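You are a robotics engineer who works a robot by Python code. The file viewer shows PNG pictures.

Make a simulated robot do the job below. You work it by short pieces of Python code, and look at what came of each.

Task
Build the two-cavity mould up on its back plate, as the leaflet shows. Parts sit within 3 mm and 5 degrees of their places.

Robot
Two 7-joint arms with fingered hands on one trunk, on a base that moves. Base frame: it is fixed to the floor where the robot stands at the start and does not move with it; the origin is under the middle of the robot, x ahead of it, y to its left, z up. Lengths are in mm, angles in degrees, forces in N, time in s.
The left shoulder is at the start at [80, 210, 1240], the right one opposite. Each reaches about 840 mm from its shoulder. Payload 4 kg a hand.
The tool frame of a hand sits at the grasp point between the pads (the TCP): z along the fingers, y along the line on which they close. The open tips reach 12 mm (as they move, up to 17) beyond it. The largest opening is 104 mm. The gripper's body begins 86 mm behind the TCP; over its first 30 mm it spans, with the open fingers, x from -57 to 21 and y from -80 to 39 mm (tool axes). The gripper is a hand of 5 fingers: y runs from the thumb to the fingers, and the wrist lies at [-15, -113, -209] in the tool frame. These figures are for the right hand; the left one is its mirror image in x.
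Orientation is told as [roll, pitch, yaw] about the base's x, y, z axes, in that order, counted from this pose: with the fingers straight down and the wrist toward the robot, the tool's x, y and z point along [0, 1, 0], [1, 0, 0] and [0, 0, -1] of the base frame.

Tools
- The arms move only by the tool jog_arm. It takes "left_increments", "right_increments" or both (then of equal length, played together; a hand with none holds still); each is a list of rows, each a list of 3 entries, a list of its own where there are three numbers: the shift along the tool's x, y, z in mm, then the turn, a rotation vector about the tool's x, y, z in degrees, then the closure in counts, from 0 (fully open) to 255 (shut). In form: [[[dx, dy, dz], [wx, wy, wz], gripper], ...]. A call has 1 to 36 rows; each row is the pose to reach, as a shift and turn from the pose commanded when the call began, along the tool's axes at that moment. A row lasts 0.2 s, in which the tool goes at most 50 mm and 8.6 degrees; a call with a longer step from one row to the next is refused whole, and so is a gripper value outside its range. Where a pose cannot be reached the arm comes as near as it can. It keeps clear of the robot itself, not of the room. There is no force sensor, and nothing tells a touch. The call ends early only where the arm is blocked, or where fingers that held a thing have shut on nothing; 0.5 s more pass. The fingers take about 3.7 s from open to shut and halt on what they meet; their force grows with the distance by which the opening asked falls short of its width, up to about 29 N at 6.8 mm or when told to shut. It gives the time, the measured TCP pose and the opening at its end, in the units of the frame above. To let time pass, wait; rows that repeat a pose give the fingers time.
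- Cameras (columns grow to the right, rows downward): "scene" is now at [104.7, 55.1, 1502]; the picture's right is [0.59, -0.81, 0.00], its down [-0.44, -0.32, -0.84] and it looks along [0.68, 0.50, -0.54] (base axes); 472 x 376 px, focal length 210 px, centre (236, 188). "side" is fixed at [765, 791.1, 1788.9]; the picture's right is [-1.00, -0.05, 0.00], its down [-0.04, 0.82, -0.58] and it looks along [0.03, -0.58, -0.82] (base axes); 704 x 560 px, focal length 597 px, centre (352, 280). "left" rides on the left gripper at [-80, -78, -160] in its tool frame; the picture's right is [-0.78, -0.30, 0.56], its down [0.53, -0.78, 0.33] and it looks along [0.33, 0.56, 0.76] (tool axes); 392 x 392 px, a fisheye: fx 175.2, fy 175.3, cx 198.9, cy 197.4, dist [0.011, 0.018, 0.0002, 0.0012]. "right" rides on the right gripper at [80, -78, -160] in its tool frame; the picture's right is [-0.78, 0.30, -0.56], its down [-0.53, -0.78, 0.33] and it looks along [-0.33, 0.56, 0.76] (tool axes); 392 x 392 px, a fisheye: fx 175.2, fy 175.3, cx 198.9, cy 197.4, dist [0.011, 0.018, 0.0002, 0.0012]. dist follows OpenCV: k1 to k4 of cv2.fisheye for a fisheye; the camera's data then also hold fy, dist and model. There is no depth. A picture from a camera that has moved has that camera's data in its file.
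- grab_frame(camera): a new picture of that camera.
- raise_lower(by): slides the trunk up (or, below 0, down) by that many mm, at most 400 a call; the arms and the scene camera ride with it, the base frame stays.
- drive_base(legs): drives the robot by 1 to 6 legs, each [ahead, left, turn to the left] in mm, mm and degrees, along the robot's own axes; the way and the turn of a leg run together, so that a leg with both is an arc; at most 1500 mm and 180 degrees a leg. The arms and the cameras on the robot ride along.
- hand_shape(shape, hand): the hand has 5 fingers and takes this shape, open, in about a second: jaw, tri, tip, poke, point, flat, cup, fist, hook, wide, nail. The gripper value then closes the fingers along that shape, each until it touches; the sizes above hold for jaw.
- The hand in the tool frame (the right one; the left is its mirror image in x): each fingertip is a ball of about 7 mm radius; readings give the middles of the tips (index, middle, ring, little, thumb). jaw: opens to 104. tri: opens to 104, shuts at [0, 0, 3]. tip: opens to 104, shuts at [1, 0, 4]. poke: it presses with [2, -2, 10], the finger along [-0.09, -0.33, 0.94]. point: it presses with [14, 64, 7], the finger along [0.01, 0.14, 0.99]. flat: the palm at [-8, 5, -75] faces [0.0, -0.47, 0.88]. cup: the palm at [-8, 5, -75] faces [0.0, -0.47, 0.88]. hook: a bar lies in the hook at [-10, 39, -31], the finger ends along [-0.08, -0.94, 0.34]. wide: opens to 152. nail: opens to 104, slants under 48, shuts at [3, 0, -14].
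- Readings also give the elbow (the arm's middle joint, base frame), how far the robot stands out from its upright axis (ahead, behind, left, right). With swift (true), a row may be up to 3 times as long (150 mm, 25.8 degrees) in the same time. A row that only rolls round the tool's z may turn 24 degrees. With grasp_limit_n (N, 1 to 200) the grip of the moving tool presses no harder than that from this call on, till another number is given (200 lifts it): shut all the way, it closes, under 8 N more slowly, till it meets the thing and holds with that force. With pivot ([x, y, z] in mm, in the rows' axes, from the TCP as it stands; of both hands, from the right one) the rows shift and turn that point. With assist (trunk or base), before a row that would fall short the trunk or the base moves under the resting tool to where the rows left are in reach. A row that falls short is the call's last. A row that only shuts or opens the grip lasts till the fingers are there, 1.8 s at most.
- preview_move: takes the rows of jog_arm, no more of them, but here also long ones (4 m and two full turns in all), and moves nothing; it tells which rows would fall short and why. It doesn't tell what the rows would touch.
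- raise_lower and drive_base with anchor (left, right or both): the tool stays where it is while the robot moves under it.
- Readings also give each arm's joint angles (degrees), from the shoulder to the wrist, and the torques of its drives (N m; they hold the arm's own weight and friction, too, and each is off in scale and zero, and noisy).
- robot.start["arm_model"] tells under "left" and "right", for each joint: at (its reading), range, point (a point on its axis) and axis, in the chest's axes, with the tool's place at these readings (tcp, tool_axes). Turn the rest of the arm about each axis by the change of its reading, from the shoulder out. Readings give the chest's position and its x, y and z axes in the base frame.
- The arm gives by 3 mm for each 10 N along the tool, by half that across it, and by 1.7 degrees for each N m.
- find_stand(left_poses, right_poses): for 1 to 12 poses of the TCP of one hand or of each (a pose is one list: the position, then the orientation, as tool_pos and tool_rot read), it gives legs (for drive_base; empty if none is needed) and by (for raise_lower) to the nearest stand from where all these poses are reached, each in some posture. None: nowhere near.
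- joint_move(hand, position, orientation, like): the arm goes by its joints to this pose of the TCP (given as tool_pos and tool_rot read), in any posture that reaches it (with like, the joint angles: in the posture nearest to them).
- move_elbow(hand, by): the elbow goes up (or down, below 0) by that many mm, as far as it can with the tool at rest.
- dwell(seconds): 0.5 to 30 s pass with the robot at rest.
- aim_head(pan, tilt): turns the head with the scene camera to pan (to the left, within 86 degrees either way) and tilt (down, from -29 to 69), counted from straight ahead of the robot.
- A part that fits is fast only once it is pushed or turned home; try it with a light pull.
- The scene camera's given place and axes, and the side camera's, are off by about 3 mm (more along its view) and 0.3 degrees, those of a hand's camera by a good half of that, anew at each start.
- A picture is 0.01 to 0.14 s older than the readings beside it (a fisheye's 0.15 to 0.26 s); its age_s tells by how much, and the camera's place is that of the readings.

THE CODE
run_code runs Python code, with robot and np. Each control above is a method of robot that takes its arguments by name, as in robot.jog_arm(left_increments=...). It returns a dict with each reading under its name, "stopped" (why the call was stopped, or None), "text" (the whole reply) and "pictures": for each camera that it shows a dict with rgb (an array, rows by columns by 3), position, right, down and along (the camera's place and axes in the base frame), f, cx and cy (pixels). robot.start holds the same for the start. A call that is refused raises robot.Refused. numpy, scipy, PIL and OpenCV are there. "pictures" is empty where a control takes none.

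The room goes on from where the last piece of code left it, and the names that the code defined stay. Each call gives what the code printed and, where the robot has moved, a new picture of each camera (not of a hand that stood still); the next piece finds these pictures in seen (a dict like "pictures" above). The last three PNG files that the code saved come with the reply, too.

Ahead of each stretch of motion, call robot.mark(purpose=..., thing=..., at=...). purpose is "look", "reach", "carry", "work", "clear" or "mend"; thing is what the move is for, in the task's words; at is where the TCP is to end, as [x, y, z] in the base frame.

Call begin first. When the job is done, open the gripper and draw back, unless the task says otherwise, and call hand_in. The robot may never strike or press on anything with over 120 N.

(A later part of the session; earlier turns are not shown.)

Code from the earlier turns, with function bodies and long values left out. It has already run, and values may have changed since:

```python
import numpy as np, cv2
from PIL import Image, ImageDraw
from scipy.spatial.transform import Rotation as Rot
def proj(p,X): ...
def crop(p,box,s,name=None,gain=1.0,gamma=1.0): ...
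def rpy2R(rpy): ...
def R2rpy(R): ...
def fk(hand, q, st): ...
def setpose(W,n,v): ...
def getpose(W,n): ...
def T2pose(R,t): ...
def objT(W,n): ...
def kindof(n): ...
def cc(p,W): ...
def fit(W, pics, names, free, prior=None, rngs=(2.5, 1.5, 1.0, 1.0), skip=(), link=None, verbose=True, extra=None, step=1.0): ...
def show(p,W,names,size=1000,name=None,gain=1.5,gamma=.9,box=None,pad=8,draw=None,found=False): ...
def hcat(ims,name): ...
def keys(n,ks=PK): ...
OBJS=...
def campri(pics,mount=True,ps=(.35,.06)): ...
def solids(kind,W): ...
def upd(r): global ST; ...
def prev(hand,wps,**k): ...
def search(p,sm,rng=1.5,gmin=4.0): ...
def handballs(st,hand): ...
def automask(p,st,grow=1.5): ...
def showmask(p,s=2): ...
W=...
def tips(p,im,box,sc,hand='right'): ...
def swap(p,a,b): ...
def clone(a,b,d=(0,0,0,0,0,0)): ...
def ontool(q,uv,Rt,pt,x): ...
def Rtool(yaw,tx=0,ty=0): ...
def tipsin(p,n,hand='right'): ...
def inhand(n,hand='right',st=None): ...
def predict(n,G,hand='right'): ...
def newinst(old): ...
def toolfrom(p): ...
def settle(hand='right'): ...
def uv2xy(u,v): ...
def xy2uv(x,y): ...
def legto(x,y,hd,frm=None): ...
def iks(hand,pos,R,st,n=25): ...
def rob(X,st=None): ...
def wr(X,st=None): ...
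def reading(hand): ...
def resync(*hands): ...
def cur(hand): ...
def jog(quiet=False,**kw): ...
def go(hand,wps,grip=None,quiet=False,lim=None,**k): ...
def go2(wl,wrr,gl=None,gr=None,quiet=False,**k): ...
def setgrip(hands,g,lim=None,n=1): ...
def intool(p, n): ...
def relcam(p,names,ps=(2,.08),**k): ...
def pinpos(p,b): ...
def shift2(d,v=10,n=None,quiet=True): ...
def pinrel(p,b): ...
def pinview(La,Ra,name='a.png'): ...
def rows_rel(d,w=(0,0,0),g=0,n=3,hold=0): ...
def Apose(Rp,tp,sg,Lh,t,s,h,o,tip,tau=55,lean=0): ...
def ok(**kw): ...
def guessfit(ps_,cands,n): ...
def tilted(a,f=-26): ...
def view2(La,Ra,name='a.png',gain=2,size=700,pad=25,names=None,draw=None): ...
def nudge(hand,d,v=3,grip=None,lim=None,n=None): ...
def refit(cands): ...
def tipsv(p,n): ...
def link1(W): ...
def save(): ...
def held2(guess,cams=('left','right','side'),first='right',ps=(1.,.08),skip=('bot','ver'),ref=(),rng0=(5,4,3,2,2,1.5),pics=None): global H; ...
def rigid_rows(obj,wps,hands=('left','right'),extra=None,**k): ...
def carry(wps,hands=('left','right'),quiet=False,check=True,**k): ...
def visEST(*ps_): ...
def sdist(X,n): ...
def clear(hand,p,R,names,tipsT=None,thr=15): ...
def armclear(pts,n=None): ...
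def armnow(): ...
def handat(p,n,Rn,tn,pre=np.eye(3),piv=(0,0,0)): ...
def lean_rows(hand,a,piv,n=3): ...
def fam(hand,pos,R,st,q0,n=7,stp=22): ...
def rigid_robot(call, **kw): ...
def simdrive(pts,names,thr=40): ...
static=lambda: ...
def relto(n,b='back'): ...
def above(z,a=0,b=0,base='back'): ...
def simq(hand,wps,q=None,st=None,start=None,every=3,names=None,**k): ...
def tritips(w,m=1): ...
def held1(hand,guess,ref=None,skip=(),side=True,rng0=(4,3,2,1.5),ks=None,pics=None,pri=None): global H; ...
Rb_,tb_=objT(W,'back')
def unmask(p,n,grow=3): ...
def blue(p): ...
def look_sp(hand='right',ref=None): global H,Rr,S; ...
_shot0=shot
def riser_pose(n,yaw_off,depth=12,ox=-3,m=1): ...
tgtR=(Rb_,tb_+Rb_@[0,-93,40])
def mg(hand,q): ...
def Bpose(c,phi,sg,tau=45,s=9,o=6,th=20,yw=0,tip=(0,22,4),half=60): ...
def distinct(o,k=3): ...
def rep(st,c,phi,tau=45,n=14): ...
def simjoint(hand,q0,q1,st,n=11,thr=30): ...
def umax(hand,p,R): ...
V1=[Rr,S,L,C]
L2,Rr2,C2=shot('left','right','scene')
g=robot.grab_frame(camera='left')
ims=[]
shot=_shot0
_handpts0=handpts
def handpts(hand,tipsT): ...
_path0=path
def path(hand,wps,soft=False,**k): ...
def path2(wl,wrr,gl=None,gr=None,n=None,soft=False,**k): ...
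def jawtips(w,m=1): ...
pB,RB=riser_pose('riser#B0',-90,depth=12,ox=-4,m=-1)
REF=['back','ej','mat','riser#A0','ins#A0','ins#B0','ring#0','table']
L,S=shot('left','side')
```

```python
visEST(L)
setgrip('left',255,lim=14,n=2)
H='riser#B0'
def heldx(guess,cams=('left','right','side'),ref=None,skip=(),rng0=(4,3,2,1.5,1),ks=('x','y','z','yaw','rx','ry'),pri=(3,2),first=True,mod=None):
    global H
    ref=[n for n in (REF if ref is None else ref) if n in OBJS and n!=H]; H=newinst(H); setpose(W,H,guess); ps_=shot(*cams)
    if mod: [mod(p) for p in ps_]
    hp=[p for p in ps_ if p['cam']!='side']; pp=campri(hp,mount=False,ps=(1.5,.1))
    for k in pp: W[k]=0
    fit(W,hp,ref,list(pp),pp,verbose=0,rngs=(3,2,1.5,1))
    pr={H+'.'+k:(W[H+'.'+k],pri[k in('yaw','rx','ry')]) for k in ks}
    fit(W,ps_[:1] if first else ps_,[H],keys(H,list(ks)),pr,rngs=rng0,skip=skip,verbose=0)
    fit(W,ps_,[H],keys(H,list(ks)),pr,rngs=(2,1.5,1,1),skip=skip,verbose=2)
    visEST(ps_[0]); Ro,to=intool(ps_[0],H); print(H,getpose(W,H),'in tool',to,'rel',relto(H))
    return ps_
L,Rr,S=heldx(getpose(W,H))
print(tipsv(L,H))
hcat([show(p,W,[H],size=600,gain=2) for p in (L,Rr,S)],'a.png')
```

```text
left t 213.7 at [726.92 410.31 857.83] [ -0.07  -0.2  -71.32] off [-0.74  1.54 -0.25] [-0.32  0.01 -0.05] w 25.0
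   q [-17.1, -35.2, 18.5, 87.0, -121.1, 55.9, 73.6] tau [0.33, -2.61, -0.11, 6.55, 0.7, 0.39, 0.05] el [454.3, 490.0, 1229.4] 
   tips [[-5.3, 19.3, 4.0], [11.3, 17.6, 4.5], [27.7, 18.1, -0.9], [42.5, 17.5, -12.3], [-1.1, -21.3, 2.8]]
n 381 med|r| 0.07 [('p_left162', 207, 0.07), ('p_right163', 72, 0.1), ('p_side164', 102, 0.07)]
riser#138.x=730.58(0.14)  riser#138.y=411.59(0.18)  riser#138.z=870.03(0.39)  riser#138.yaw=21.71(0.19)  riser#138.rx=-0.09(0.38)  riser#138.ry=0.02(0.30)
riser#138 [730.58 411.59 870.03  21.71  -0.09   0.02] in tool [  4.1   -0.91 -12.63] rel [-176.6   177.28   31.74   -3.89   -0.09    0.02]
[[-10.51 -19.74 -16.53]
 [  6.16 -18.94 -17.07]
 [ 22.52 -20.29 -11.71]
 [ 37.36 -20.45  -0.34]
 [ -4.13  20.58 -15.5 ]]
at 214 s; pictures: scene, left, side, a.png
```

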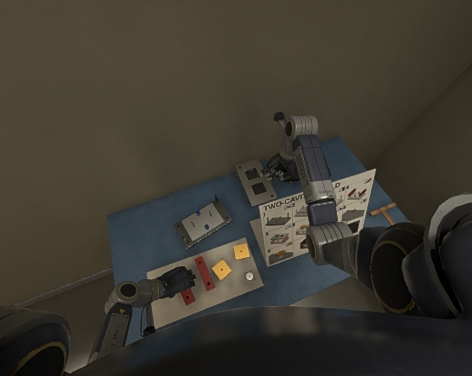

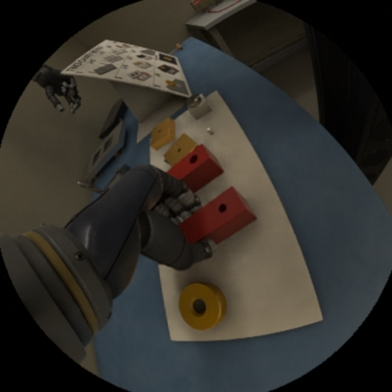

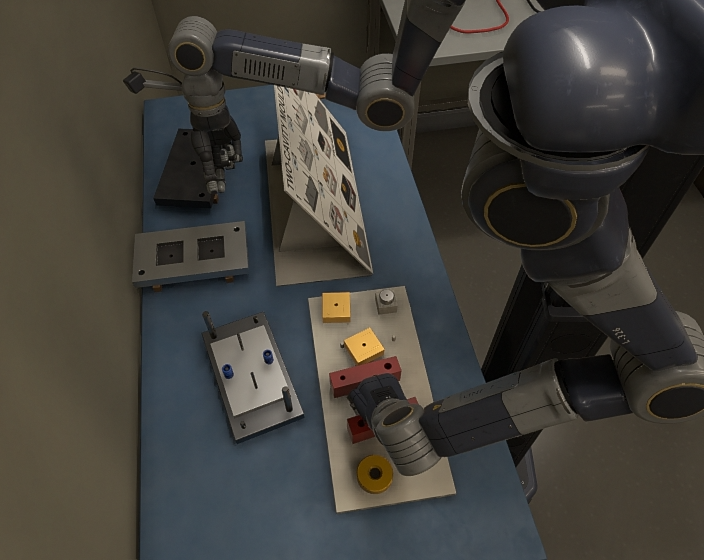

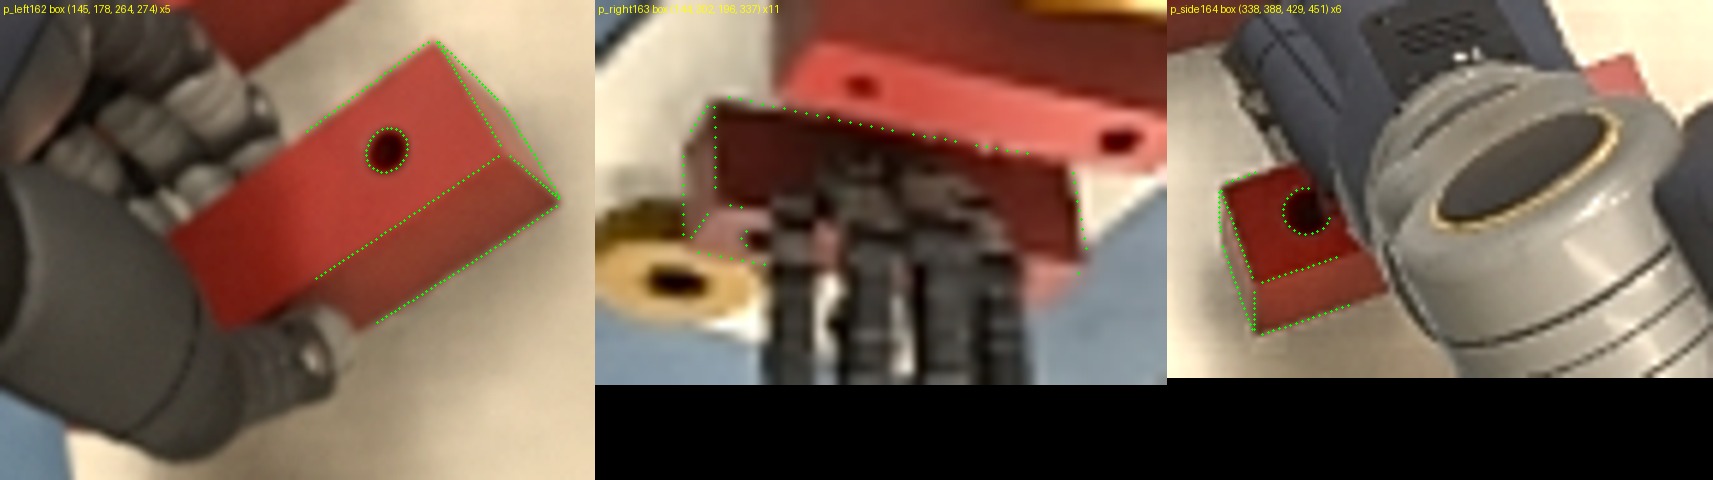

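```python
robot.mark(purpose='carry',thing='riser',at=(tgtR[1]-[0,0,12]).round(1).tolist())
Ro,to=objT(W,H); carry([(to+[0,0,20],Ro)],hands=('left',),v=8,soft=True,check=False)
L,Rr,S=heldx(T2pose(Ro,to+[0,0,20]))
print(tipsv(L,H))
hcat([show(p,W,[H],size=600,gain=2) for p in (L,Rr,S)],'a.png')
```

```text
left t 214.9 at [727.82 408.81 878.72] [ -0.09  -0.19 -71.22] off [ 0.84 -0.53  1.3 ] [-0.19  0.03  0.08] w 24.9
   q [-16.9, -37.4, 18.4, 92.2, -122.2, 57.5, 76.7] tau [0.63, -3.0, -0.15, 7.24, 1.05, 0.42, 0.03] el [444.1, 492.5, 1238.1] 
   tips [[-6.0, 18.6, 4.2], [10.7, 17.8, 3.5], [27.7, 18.1, -0.9], [42.5, 16.4, -12.6], [-1.1, -21.3, 2.8]]
n 395 med|r| 0.07 [('p_left165', 207, 0.07), ('p_right166', 79, 0.07), ('p_side167', 109, 0.05)]
riser#139.x=730.88(0.13)  riser#139.y=411.85(0.17)  riser#139.z=890.20(0.36)  riser#139.yaw=22.37(0.18)  riser#139.rx=-0.77(0.42)  riser#139.ry=0.85(0.28)
riser#139 [730.88 411.85 890.2   22.37  -0.77   0.85] in tool [  3.86  -1.15 -12.86] rel [-176.21  177.39   51.91   -3.23   -0.77    0.85]
[[-10.86 -18.96 -17.35]
 [  5.84 -19.22 -16.44]
 [ 22.73 -20.62 -11.83]
 [ 37.46 -19.95   0.06]
 [ -3.48  20.54 -15.56]]
at 215 s; pictures: scene, left, side, a.png
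```

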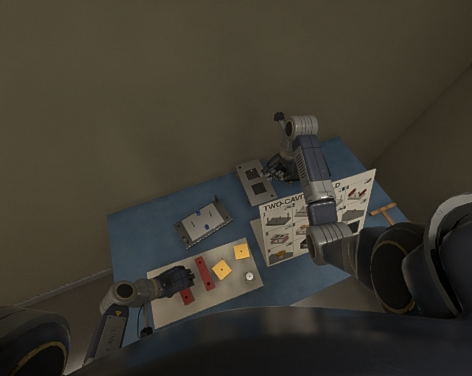

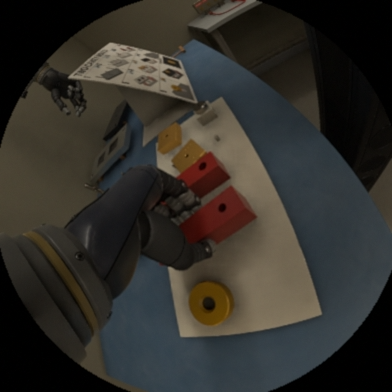

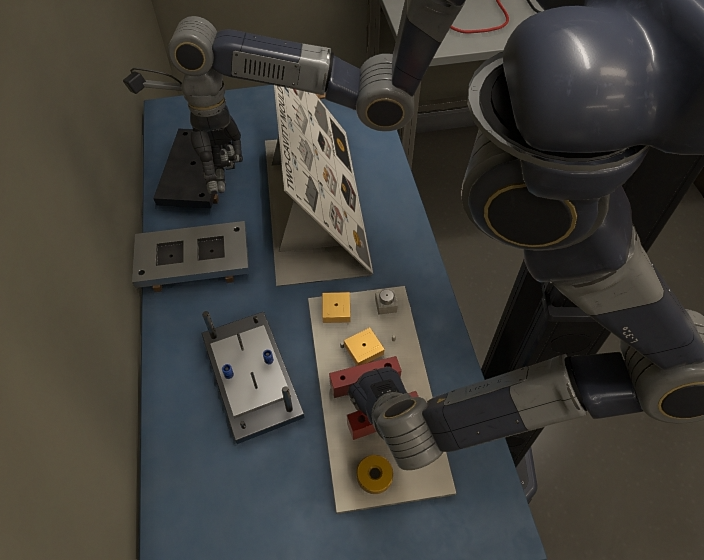

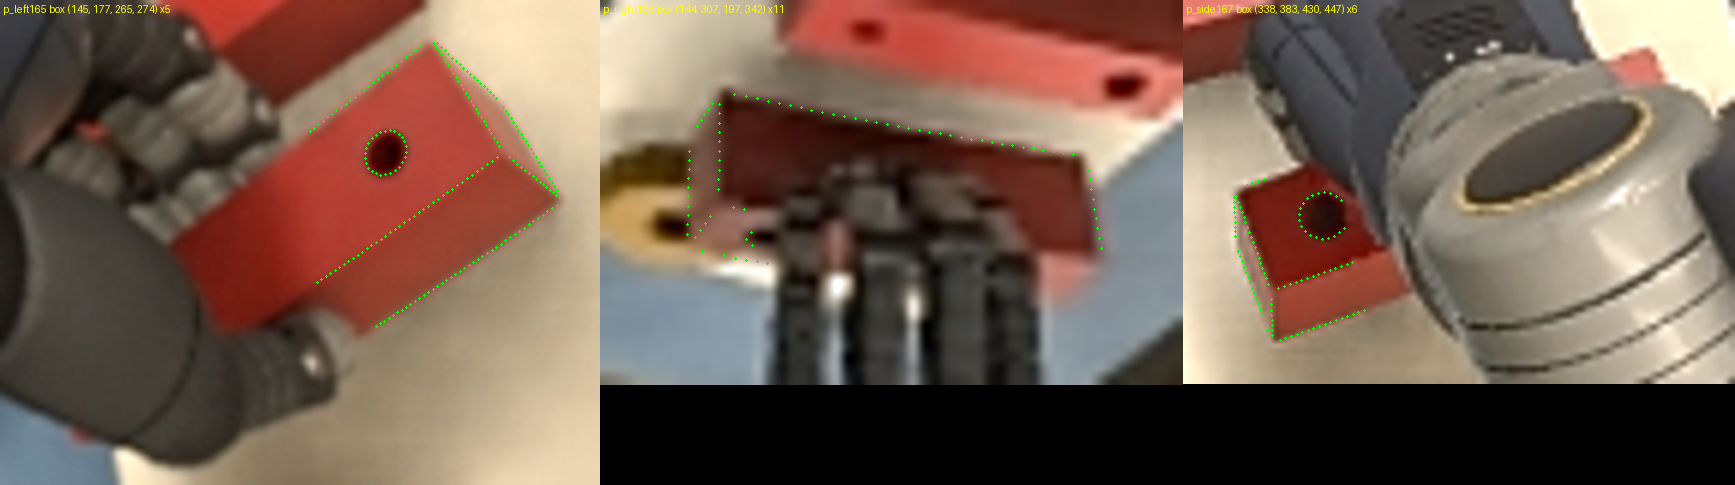

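```python
Ro,to=objT(W,H); tA,RA=above(123,0,-93)
wps=[(to+[0,0,45],Ro),(to*.7+tA*.3+[0,0,68],RA),(tA+[-14,8,18],RA),(tA,RA)]
def simcarry(wps,thr=15,**k):
    Ro,to=objT(W,H); s=solids(kindof(H),W)[0]
    if s[0]=='box': P=np.array([[i*s[3],j*s[4],z] for i in np.linspace(-1,1,25) for j in np.linspace(-1,1,25) for z in (s[5],s[6])])
    else: P=np.array([[r*np.cos(a),r*np.sin(a),z] for r in (s[3],s[3]/2) for a in np.linspace(0,6.28,20) for z in s[4:6]])
    for i,rw in enumerate(path('left',wps,start=(to,Ro),**k)):
        R=Ro@Rot.from_rotvec(rw[1],degrees=True).as_matrix(); t=to+Ro@rw[0]; X=P@R.T+t
        c=[(n,round(float(sdist(X,n).min()),1)) for n in static() if sdist(X,n).min()<thr]
        print(i,t.round(0),'umax',round(max(xy2uv(*x[:2])[0] for x in X[::2])),c)
simcarry(wps,v=34)
carry(wps,hands=('left',),v=34,soft=True)
REF=['back','ej','mat','riser#A0','ins#A0','ins#B0','cav#0']
L,Rr,S=heldx(T2pose(RA,tA))
hcat([show(p,W,[H,'back'],size=640,gain=2.2) for p in (L,Rr,S)],'a.png')
```

```text
0 [731. 412. 906.] umax 869 []
1 [737. 408. 936.] umax 874 []
2 [760. 394. 951.] umax 893 []
3 [785. 379. 964.] umax 914 []
4 [810. 364. 976.] umax 935 []
5 [836. 348. 979.] umax 957 []
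6 [863. 331. 979.] umax 979 []
7 [890. 315. 979.] umax 1001 []
8 [917. 298. 979.] umax 1023 []
9 [944. 282. 979.] umax 1046 []
10 [971. 265. 979.] umax 1068 []
11 [997. 250. 972.] umax 1089 []
12 [1007.  244.  961.] umax 1097 [('back', 4.7)]
left t 218.1 at [1001.69  240.33  949.92] [  0.71   0.53 -68.13] off [-1.91 -1.48  1.55] [-0.2  -0.02 -0.1 ] w 24.8
   q [-22.3, 12.8, 4.8, 72.6, -150.0, 64.0, 118.9] tau [0.61, 9.07, -0.08, 8.89, 1.1, -0.59, -0.08] el [679.1, 430.7, 1169.0] 
   tips [[-6.2, 18.3, 3.5], [10.7, 17.8, 3.5], [27.7, 18.1, -0.9], [42.9, 15.7, -12.8], [1.0, -21.7, 3.5]]
n 372 med|r| 0.07 [('p_left168', 212, 0.07), ('p_right169', 129, 0.09), ('p_side170', 31, 0.06)]
riser#140.x=1005.81(0.13)  riser#140.y=242.54(0.17)  riser#140.z=961.98(0.27)  riser#140.yaw=24.22(0.25)  riser#140.rx=-0.01(0.40)  riser#140.ry=0.58(0.29)
riser#140 [1005.81  242.54  961.98   24.22   -0.01    0.58] in tool [  4.65  -1.79 -13.08] rel [ -1.46 -94.11 123.69  -1.39  -0.01   0.58]
at 218 s; pictures: scene, left, side, a.png
```

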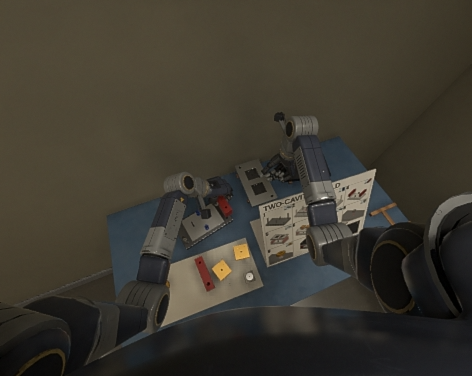

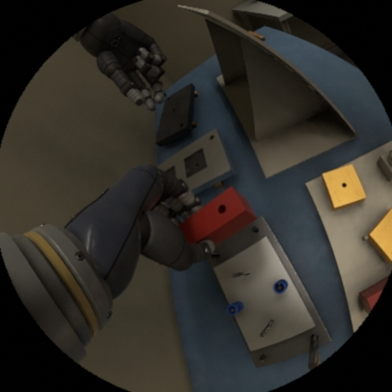

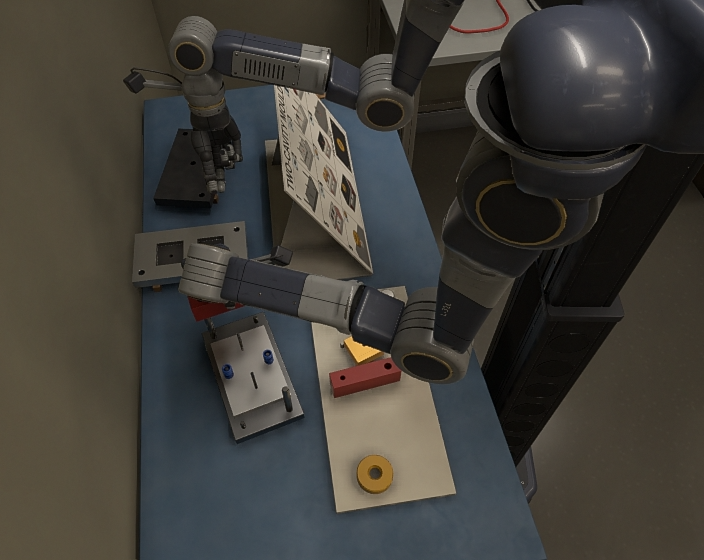

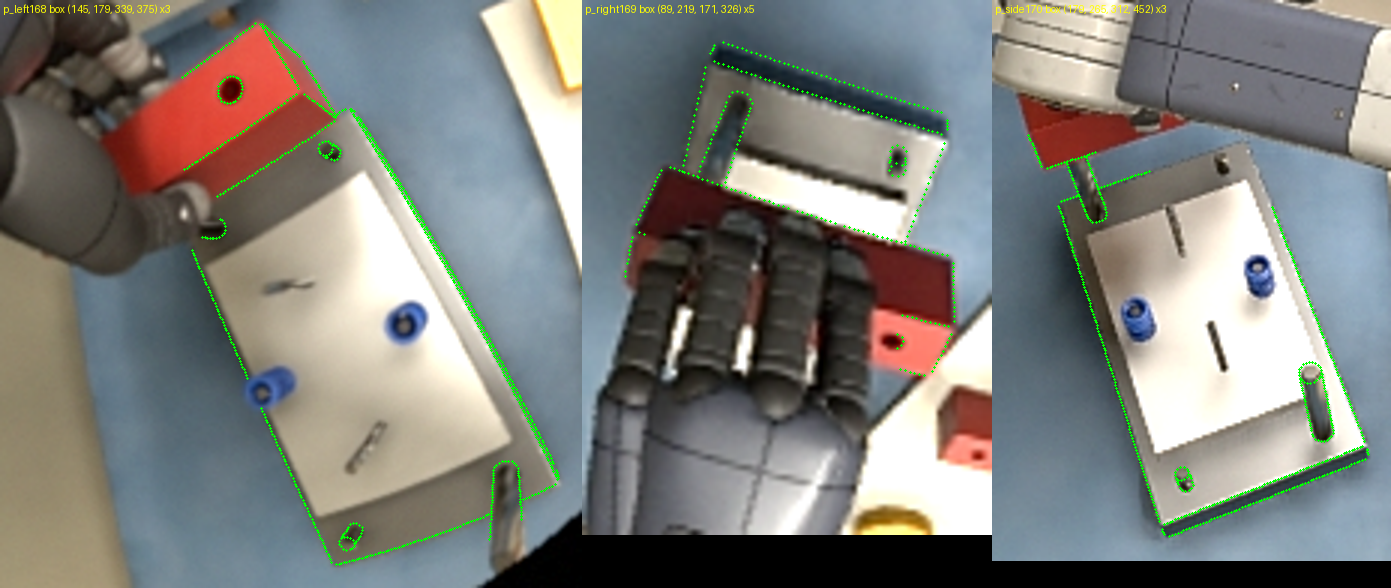

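```python
def holeerr(pairs,zl):
    R,t=objT(W,H); out=[]
    for hl,pn in pairs: out.append((Rb_.T@(t+R@[*hl,zl]-tb_)-[*pn,0]).round(2).tolist())
    print('hole-pin',out); return np.array(out)
def stepto(z,a=0,b=0,hands=('left',),v=4,R=None,cams=('left','right','side'),pre=None,**k):
    t,R0=above(z,a,b); R=R0 if R is None else R
    carry(([(above(pre,a,b)[0],R)] if pre else [])+[(t,R)],hands=hands,v=v,w=2,soft=True,check=False,quiet=True,blend=0)
    return heldx(T2pose(R,t),cams=cams,**k)
PR=[((40,0),(40,-93)),((-40,0),(-40,-93))]
L,Rr,S=stepto(120.5,0,-93); e=holeerr(PR,-40)
hcat([show(p,W,[H],size=600,gain=2.2) for p in (L,Rr,S)],'a.png')
```

```text
left t 218.8 at [1004.09  242.2   947.04] [  1.28   0.7  -66.74] off [0.8  1.31 1.44] [ 0.    0.05 -0.07] w 24.9
n 375 med|r| 0.07 [('p_left171', 206, 0.05), ('p_right172', 128, 0.07), ('p_side173', 41, 0.16)]
riser#141.x=1007.33(0.13)  riser#141.y=244.63(0.17)  riser#141.z=959.16(0.27)  riser#141.yaw=25.16(0.25)  riser#141.rx=0.09(0.40)  riser#141.ry=-0.11(0.29)
riser#141 [1007.33  244.63  959.16   25.16    0.09   -0.11] in tool [  4.71  -1.71 -13.01] rel [  0.82 -92.88 120.87  -0.44   0.09  -0.11]
hole-pin [[0.89, -0.13, 80.94], [0.89, 0.49, 80.79]]
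at 219 s; pictures: scene, left, side, a.png
```

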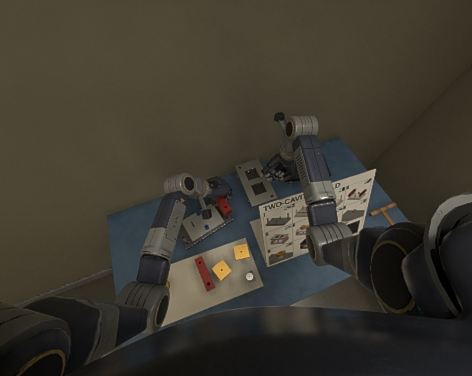

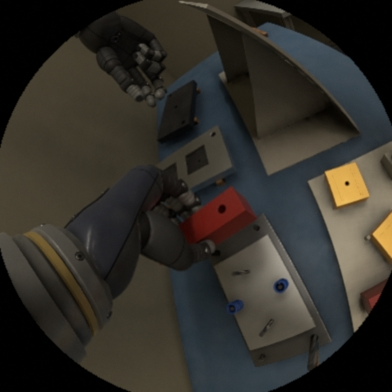

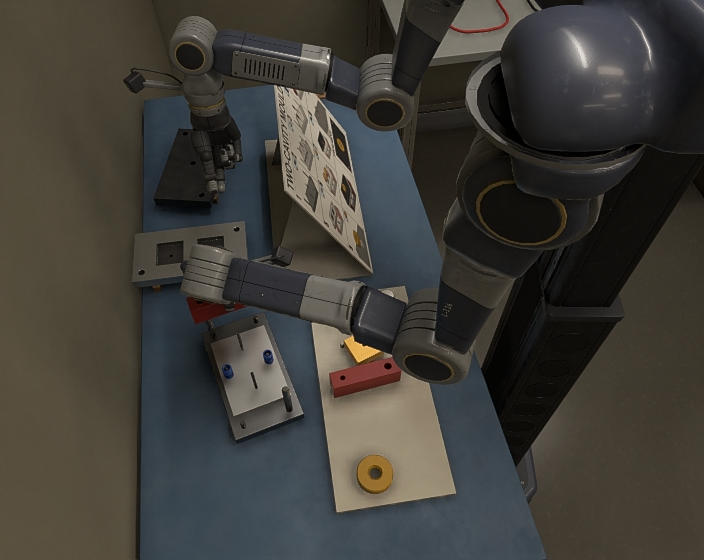

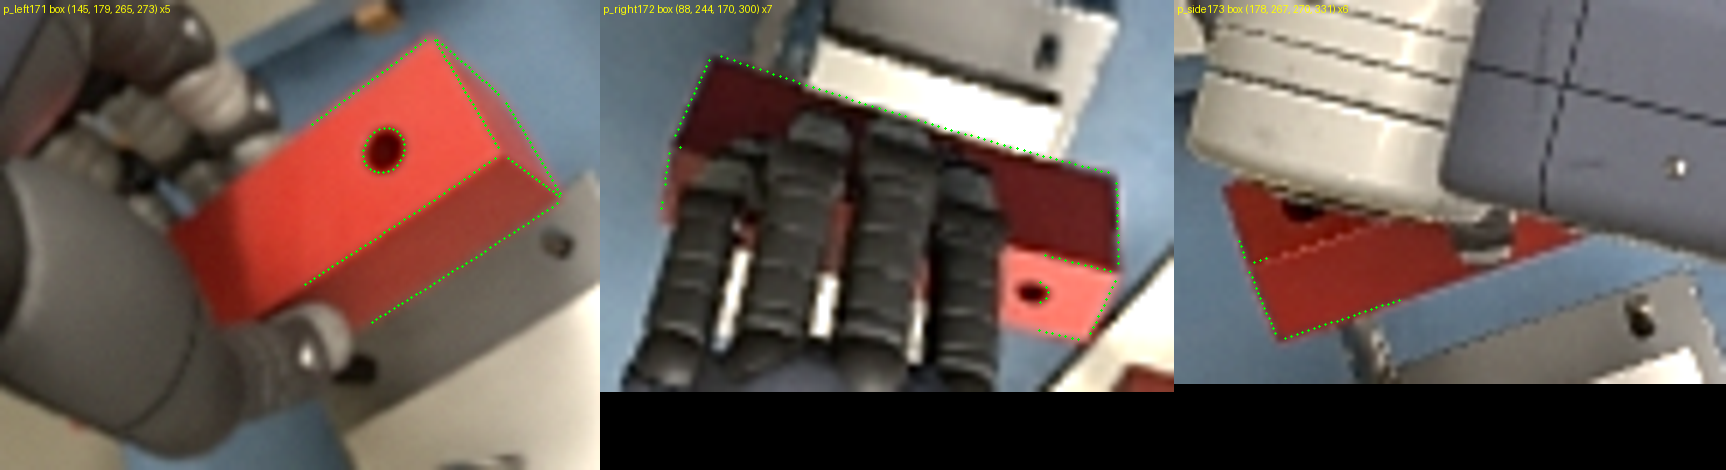

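```python
L,Rr,S=stepto(112,0,-93,v=3,pre=119.5); e=holeerr(PR,-40); print(ST['left_joint torques'])
hcat([show(p,W,[H],size=600,gain=2.2) for p in (L,Rr,S)],'a.png')
```

```text
left t 220.1 at [1002.76  241.25  937.  ] [  1.17   0.7  -66.16] off [-0.46  0.31 -0.16] [0.09 0.07 0.1 ] w 22.7
n 365 med|r| 0.07 [('p_left174', 213, 0.06), ('p_right175', 103, 0.09), ('p_side176', 49, 0.07)]
riser#142.x=1005.87(0.13)  riser#142.y=244.65(0.15)  riser#142.z=949.51(0.30)  riser#142.yaw=26.65(0.21)  riser#142.rx=-0.61(0.42)  riser#142.ry=-1.14(0.30)
riser#142 [1005.87  244.65  949.51   26.65   -0.61   -1.14] in tool [  4.13  -1.97 -12.82] rel [ -0.5  -92.23 111.22   1.05  -0.61  -1.14]
hole-pin [[0.29, 1.1, 72.03], [0.32, -0.38, 70.44]]
[0.42, 9.89, 0.02, 9.16, 0.94, -0.57, 0.01]
at 220 s; pictures: scene, left, side, a.png
```

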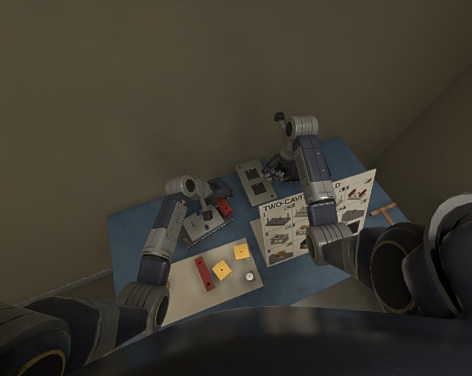

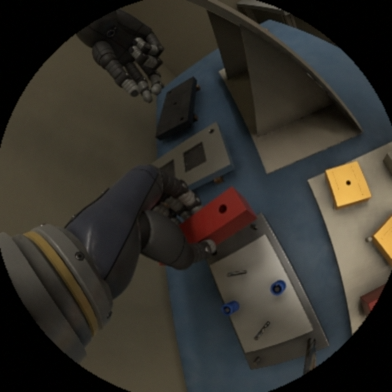

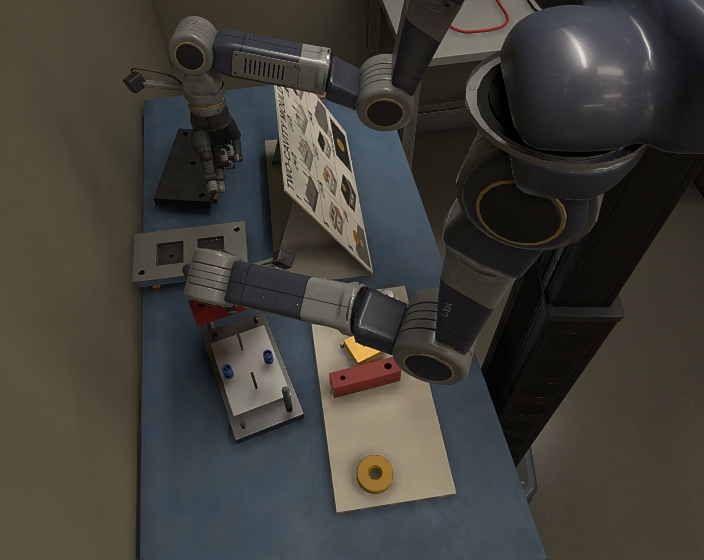

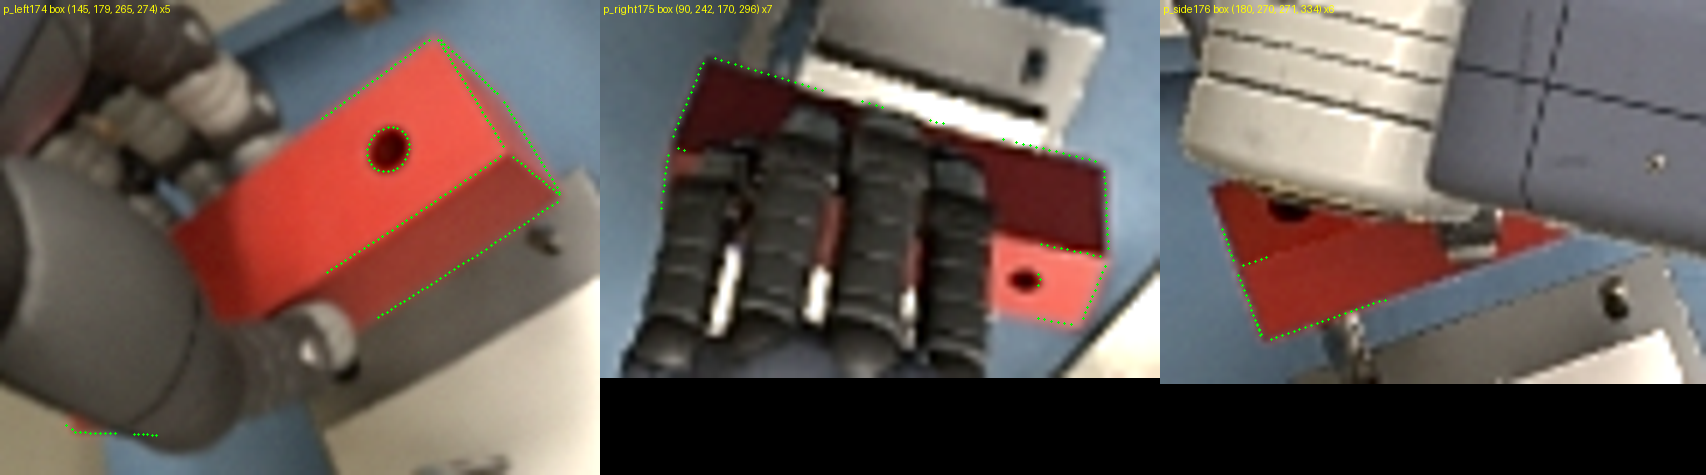

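```python
L,Rr,S=stepto(88,0,-92.6,v=6,pre=107); e=holeerr(PR,-40); print(ST['left_joint torques'])
r_=relto(H)
if abs(r_[2]-88)<2 and np.abs(r_[4:]).max()<1.3:
    L,Rr,S=stepto(58.5,0,-92.6,v=8); e=holeerr(PR,-40); print(ST['left_joint torques'])
hcat([show(p,W,[H],size=600,gain=2.2,pad=16) for p in (L,Rr,S)],'a.png')
```

```text
left t 221.8 at [1002.43  241.67  914.34] [  0.31   1.29 -67.2 ] off [-0.89  0.3   0.92] [ 0.21 -0.23  0.08] w 22.8
n 329 med|r| 0.06 [('p_left177', 213, 0.05), ('p_right178', 85, 0.08), ('p_side179', 31, 0.04)]
riser#143.x=1006.33(0.16)  riser#143.y=244.61(0.20)  riser#143.z=925.84(0.36)  riser#143.yaw=25.38(0.28)  riser#143.rx=-0.27(0.38)  riser#143.ry=-0.31(0.35)
riser#143 [1006.33  244.61  925.84   25.38   -0.27   -0.31] in tool [  4.28  -1.89 -12.5 ] rel [ -0.09 -92.47  87.55  -0.22  -0.27  -0.31]
hole-pin [[0.12, 0.18, 47.77], [0.12, 0.49, 47.34]]
[0.09, 9.45, -0.6, 8.6, 1.07, -0.42, 0.0]
left t 223.1 at [1002.3   241.87  885.34] [ -0.18   1.64 -67.08] off [-0.86  0.46  1.1 ] [ 0.15  0.05 -0.04] w 22.8
n 299 med|r| 0.07 [('p_left180', 210, 0.06), ('p_right181', 65, 0.09), ('p_side182', 24, 0.18)]
riser#144.x=1006.22(0.19)  riser#144.y=244.85(0.26)  riser#144.z=899.11(0.46)  riser#144.yaw=25.36(0.35)  riser#144.rx=-0.03(0.39)  riser#144.ry=0.36(0.41)
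riser#144 [1006.22  244.85  899.11   25.36   -0.03    0.36] in tool [  4.23  -2.16 -12.94] rel [ -0.09 -92.2   60.83  -0.25  -0.03   0.36]
hole-pin [[-0.34, 0.61, 20.57], [-0.34, 0.96, 21.08]]
[0.13, 9.59, -0.42, 8.92, 1.04, -0.52, 0.01]
at 223 s; pictures: scene, left, side, a.png
```

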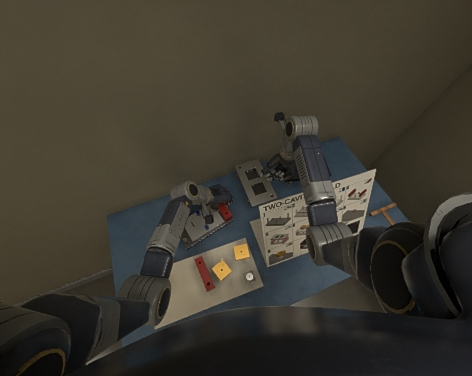

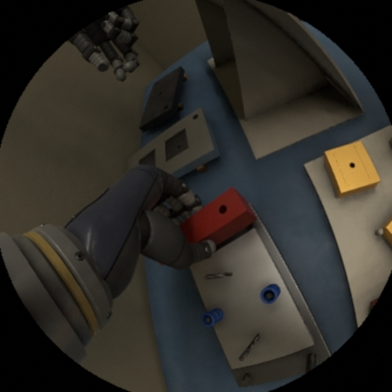

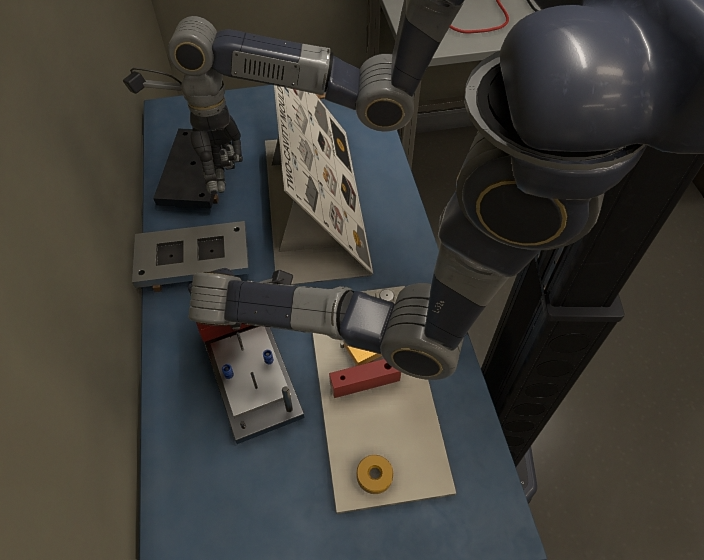

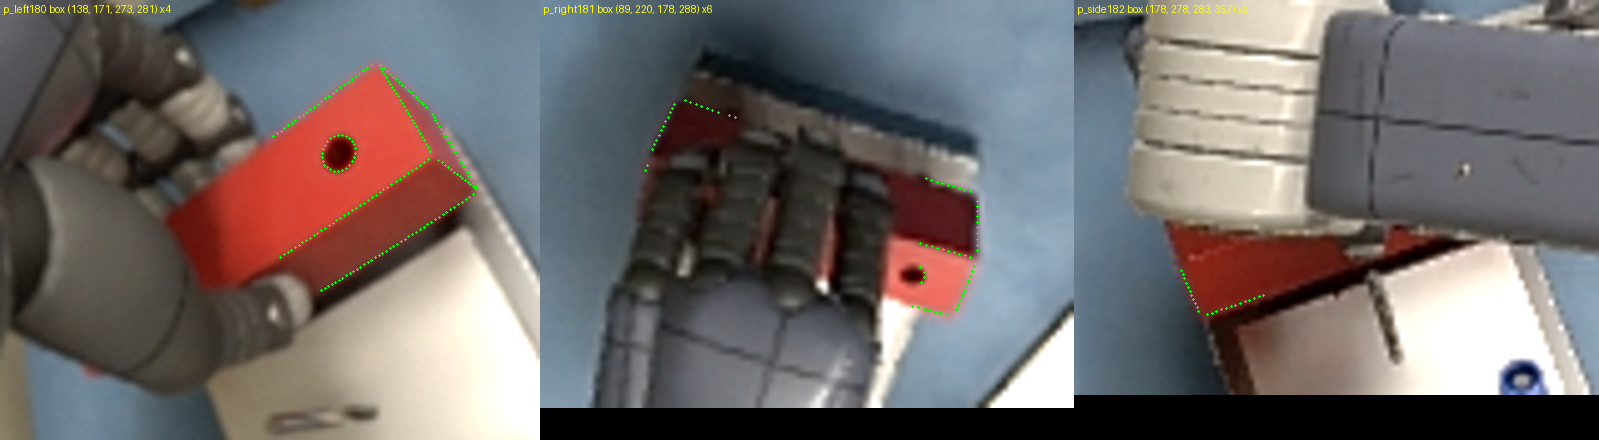

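```python
L,Rr,S=stepto(49,0,-92.7,v=4,pre=57); e=holeerr(PR,-40); print(ST['left_joint torques'])
r_=relto(H)
if abs(r_[2]-49)<2.2 and np.abs(r_[4:]).max()<1.3:
    L,Rr,S=stepto(38.8,0,-92.7,v=4); e=holeerr(PR,-40); print(ST['left_joint torques'])
hcat([show(p,W,[H],size=600,gain=2.2,pad=16) for p in (L,Rr,S)],'a.png')
```

```text
left t 224.3 at [1003.34  241.23  874.31] [  0.17   1.38 -67.08] off [-0.03  0.09  0.04] [-0.2  -0.08 -0.29] w 22.8
n 282 med|r| 0.13 [('p_left183', 212, 0.13), ('p_right184', 56, 0.16), ('p_side185', 14, 0.11)]
riser#145.x=1005.96(0.21)  riser#145.y=245.19(0.29)  riser#145.z=886.29(0.54)  riser#145.yaw=25.66(0.42)  riser#145.rx=3.69(0.41)  riser#145.ry=0.83(0.47)
riser#145 [1005.96  245.19  886.29   25.66    3.69    0.83] in tool [  4.22  -2.64 -12.34] rel [ -0.18 -91.78  48.     0.06   3.69   0.83]
hole-pin [[-0.77, 3.87, 7.51], [-0.76, 3.72, 8.67]]
[0.22, 10.44, -0.52, 8.71, 1.04, -0.36, -0.02]
at 224 s; pictures: scene, left, side, a.png
```

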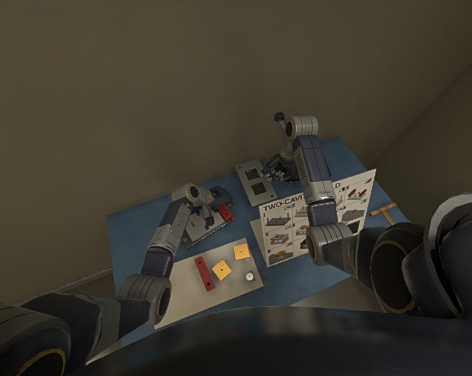

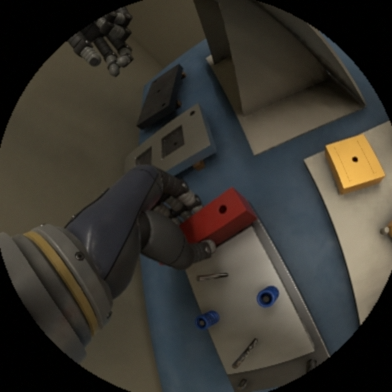

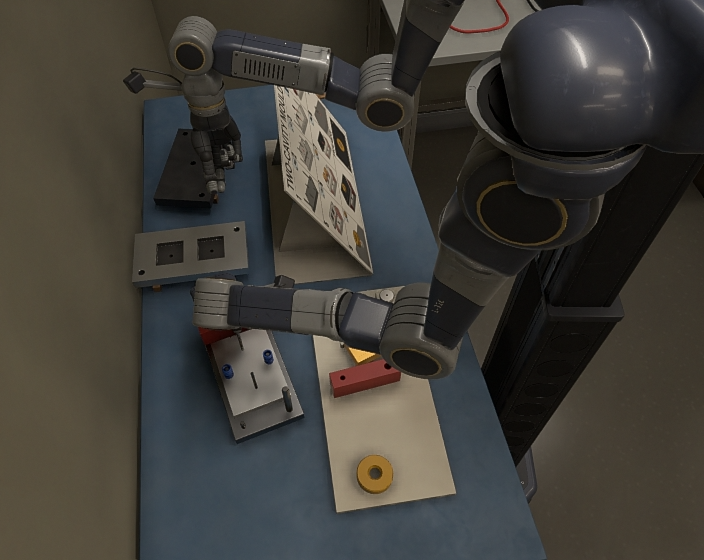

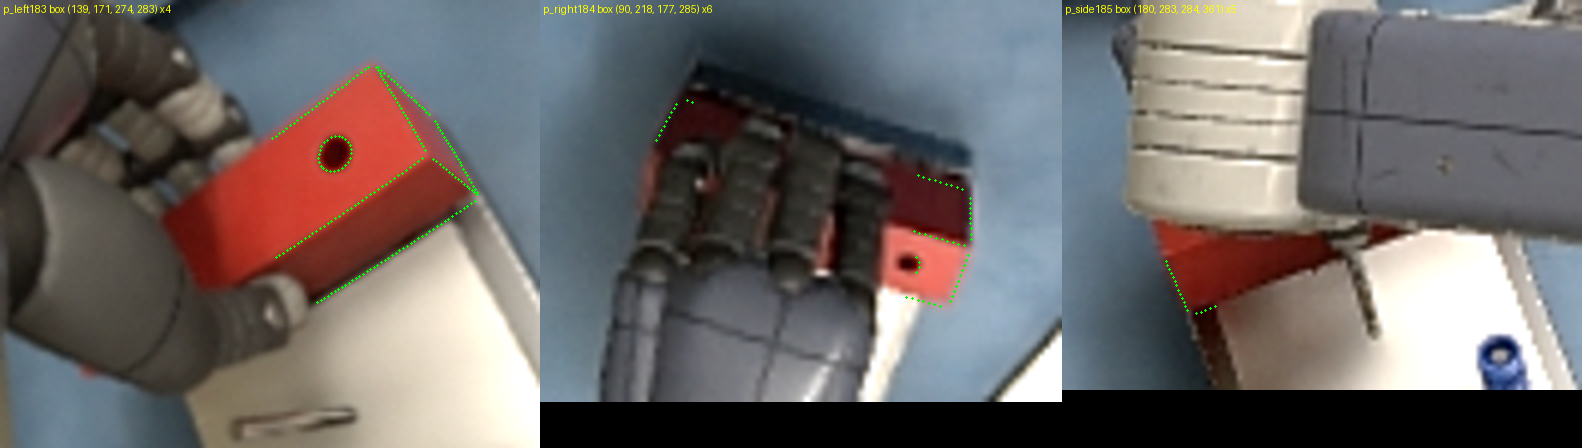

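```python
t,R=above(49,0,-92.7); setpose(W,H,T2pose(R,t)); pr={k:(W[k],1.0 if k[-2:] in('rx','ry') else 2) for k in keys(H)}
fit(W,[L,Rr,S],[H],keys(H),pr,rngs=(1.5,1,1),skip=('bot',)); r_=relto(H); print(r_,intool(L,H)[1]); holeerr(PR,-40)
if abs(r_[2]-49)<2.2 and np.abs(r_[4:]).max()<1.5:
    nudge('left',[0,0,-(r_[2]-38.8)],v=3)
    L,Rr,S=heldx(T2pose(R,above(40,0,-92.7)[0]),skip=('bot',),rng0=(2,1.5,1),pri=(2,1)); print(ST['left_joint torques'])
hcat([show(p,W,[H],size=600,gain=2.2,pad=16) for p in (L,Rr,S)],'a.png')
```

```text
n 213 med|r| 0.07 [('p_left183', 152, 0.07), ('p_right184', 51, 0.07), ('p_side185', 10, 0.08)]
riser#145.x=1006.33(0.21)  riser#145.y=244.61(0.29)  riser#145.z=886.64(0.51)  riser#145.yaw=25.36(0.40)  riser#145.rx=-0.14(0.62)  riser#145.ry=-0.00(0.50)
[ -0.09 -92.47  48.35  -0.25  -0.14  -0.  ] [  4.34  -1.97 -12.7 ]
hole-pin [[-0.09, 0.26, 8.35], [-0.09, 0.61, 8.35]]
left t 225.5 at [1003.61  241.46  867.57] [  0.26   1.36 -67.08] off [0.55 0.07 3.24] [-0.11 -0.13 -0.17] w 24.1
   q [-21.7, 16.4, 4.7, 52.7, -145.6, 50.5, 110.0] tau [0.43, 8.9, -0.35, 6.22, 0.56, -0.83, -0.06] el [693.4, 423.0, 1168.7] 
   tips [[-6.7, 17.8, 3.9], [11.3, 17.7, 4.0], [27.4, 17.2, -0.1], [43.4, 16.0, -11.6], [-0.2, -21.8, 3.5]]
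n 210 med|r| 0.08 [('p_left186', 150, 0.08), ('p_right187', 51, 0.08), ('p_side188', 9, 0.03)]
riser#146.x=1006.53(0.20)  riser#146.y=244.31(0.28)  riser#146.z=880.34(0.52)  riser#146.yaw=25.16(0.37)  riser#146.rx=-0.09(0.61)  riser#146.ry=0.11(0.51)
riser#146 [1006.53  244.31  880.34   25.16   -0.09    0.11] in tool [  4.    -2.13 -12.99] rel [ -0.05 -92.83  42.05  -0.44  -0.09   0.11]
[0.43, 8.9, -0.35, 6.22, 0.56, -0.83, -0.06]
at 226 s; pictures: scene, left, side, a.png
```

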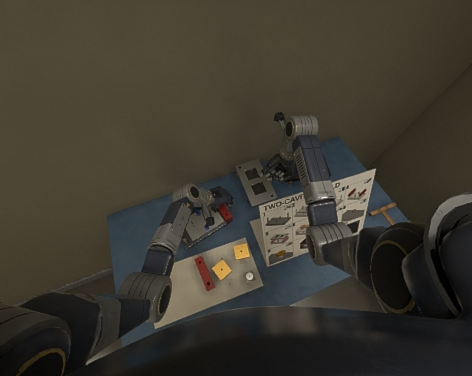

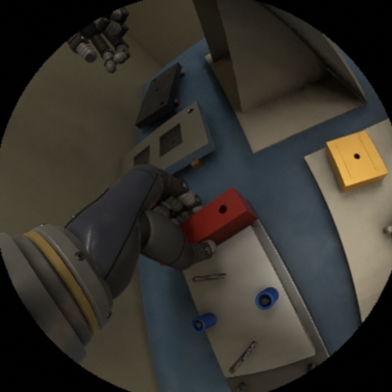

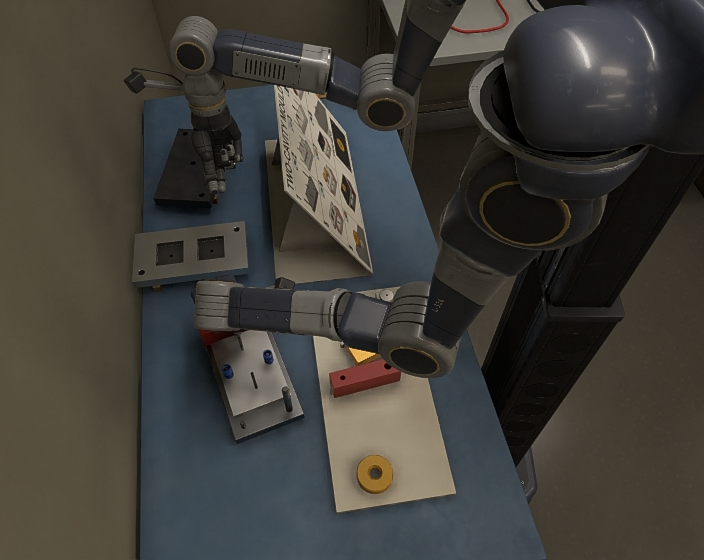

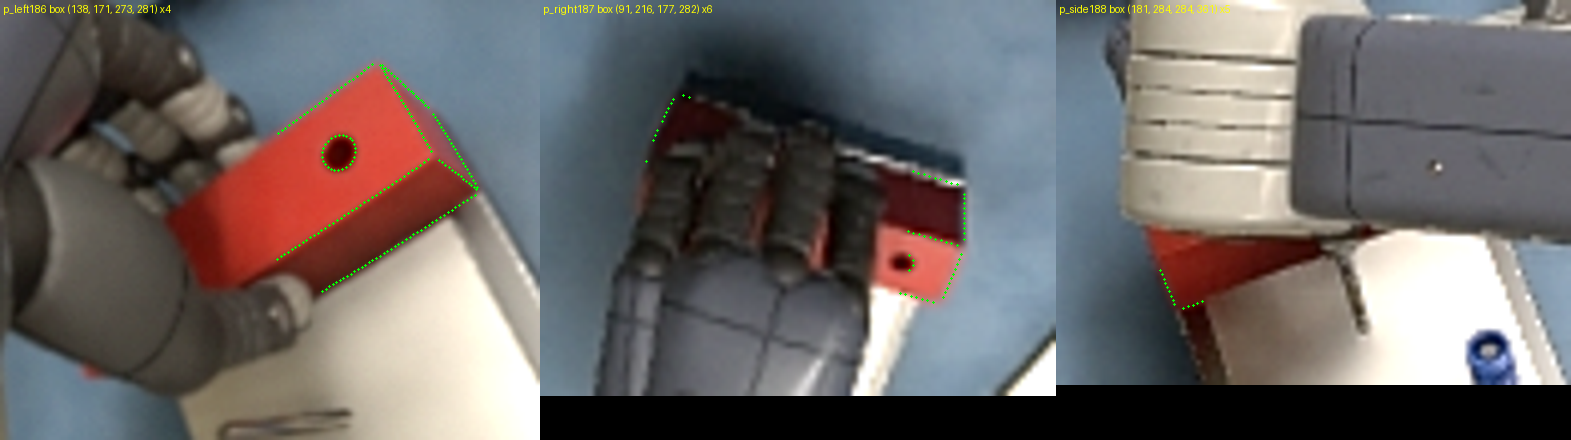

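```python
robot.mark(purpose='work',thing='riser',at=(cur('left')[0]-[0,0,2]).round(1).tolist())
nudge('left',[0,0,-3],v=1.5)
L,Rr,S=heldx(getpose(W,H),skip=('bot',),rng0=(2,1.5,1),pri=(2,1)); print(ST['left_joint torques'])
```

```text
left t 226.4 at [1003.12  242.04  866.34] [  0.42   1.3  -66.99] off [-0.54  0.99  2.05] [-0.05 -0.25 -0.02] w 24.5
   q [-21.7, 16.5, 4.7, 52.3, -145.5, 50.2, 109.9] tau [0.04, 7.25, -0.6, 5.46, 0.39, -0.84, -0.14] el [699.2, 423.9, 1169.7] 
   tips [[-7.4, 17.1, 3.7], [11.4, 16.5, 2.8], [27.4, 17.2, -0.1], [43.4, 16.0, -11.6], [0.1, -23.2, 2.7]]
n 207 med|r| 0.07 [('p_left189', 150, 0.08), ('p_right190', 49, 0.08), ('p_side191', 8, 0.05)]
riser#147.x=1006.43(0.20)  riser#147.y=244.33(0.28)  riser#147.z=880.68(0.52)  riser#147.yaw=25.18(0.37)  riser#147.rx=-0.09(0.61)  riser#147.ry=-0.25(0.51)
riser#147 [1006.43  244.33  880.68   25.18   -0.09   -0.25] in tool [  3.62  -2.77 -14.21] rel [ -0.13 -92.76  42.39  -0.42  -0.09  -0.25]
[0.04, 7.25, -0.6, 5.46, 0.39, -0.84, -0.14]
at 226 s; pictures: scene, side
```

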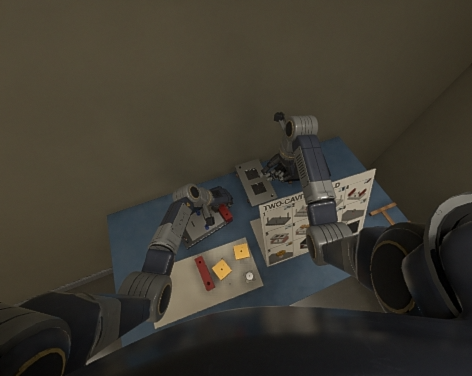

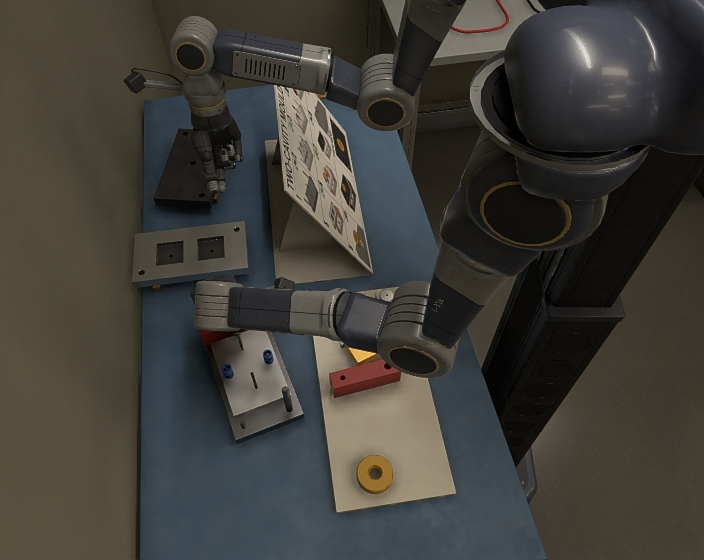

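```python
RIR=H; H=None
for dep in (12,9,7):
  for w in (38,42,48):
    pA,RA=riser_pose('riser#A0',-90,depth=dep,ox=-4,m=-1); print(dep,w,clear('left',pA,RA,static(),tipsT=jawtips(w,-1),thr=10))
R,t=objT(W,'ins#B0'); Ra,ta=objT(W,'riser#A0'); print([(Ra.T@(t+R@[i*25.5,j*27,0]-ta)).round(1) for i in(-1,1) for j in(-1,1)])
```

```text
12 38 ['riser#A0[0]-thumb 3.6', 'ins#B0[0]-middle 0.5']
12 42 ['riser#A0[0]-thumb 5.3', 'ins#B0[0]-middle -0.8']
12 48 ['riser#A0[0]-thumb 7.9', 'ins#B0[0]-middle -1.5']
9 38 ['riser#A0[0]-thumb 3.8', 'ins#B0[0]-middle 2.6']
9 42 ['riser#A0[0]-thumb 5.5', 'ins#B0[0]-middle 1.7']
9 48 ['riser#A0[0]-thumb 8.0', 'ins#B0[0]-middle 1.2']
7 38 ['riser#A0[0]-thumb 3.9', 'ins#B0[0]-middle 4.3']
7 42 ['riser#A0[0]-thumb 5.8', 'ins#B0[0]-middle 3.5']
7 48 ['riser#A0[0]-thumb 8.4', 'ins#B0[0]-middle 3.2']
[array([-16.3,  79.7, -19.7]), array([ 36.3,  92.1, -19.7]), array([ -4.5,  30. , -19.7]), array([ 48. ,  42.5, -19.7])]
at 226 s; pictures: none, as the robot has not moved
```

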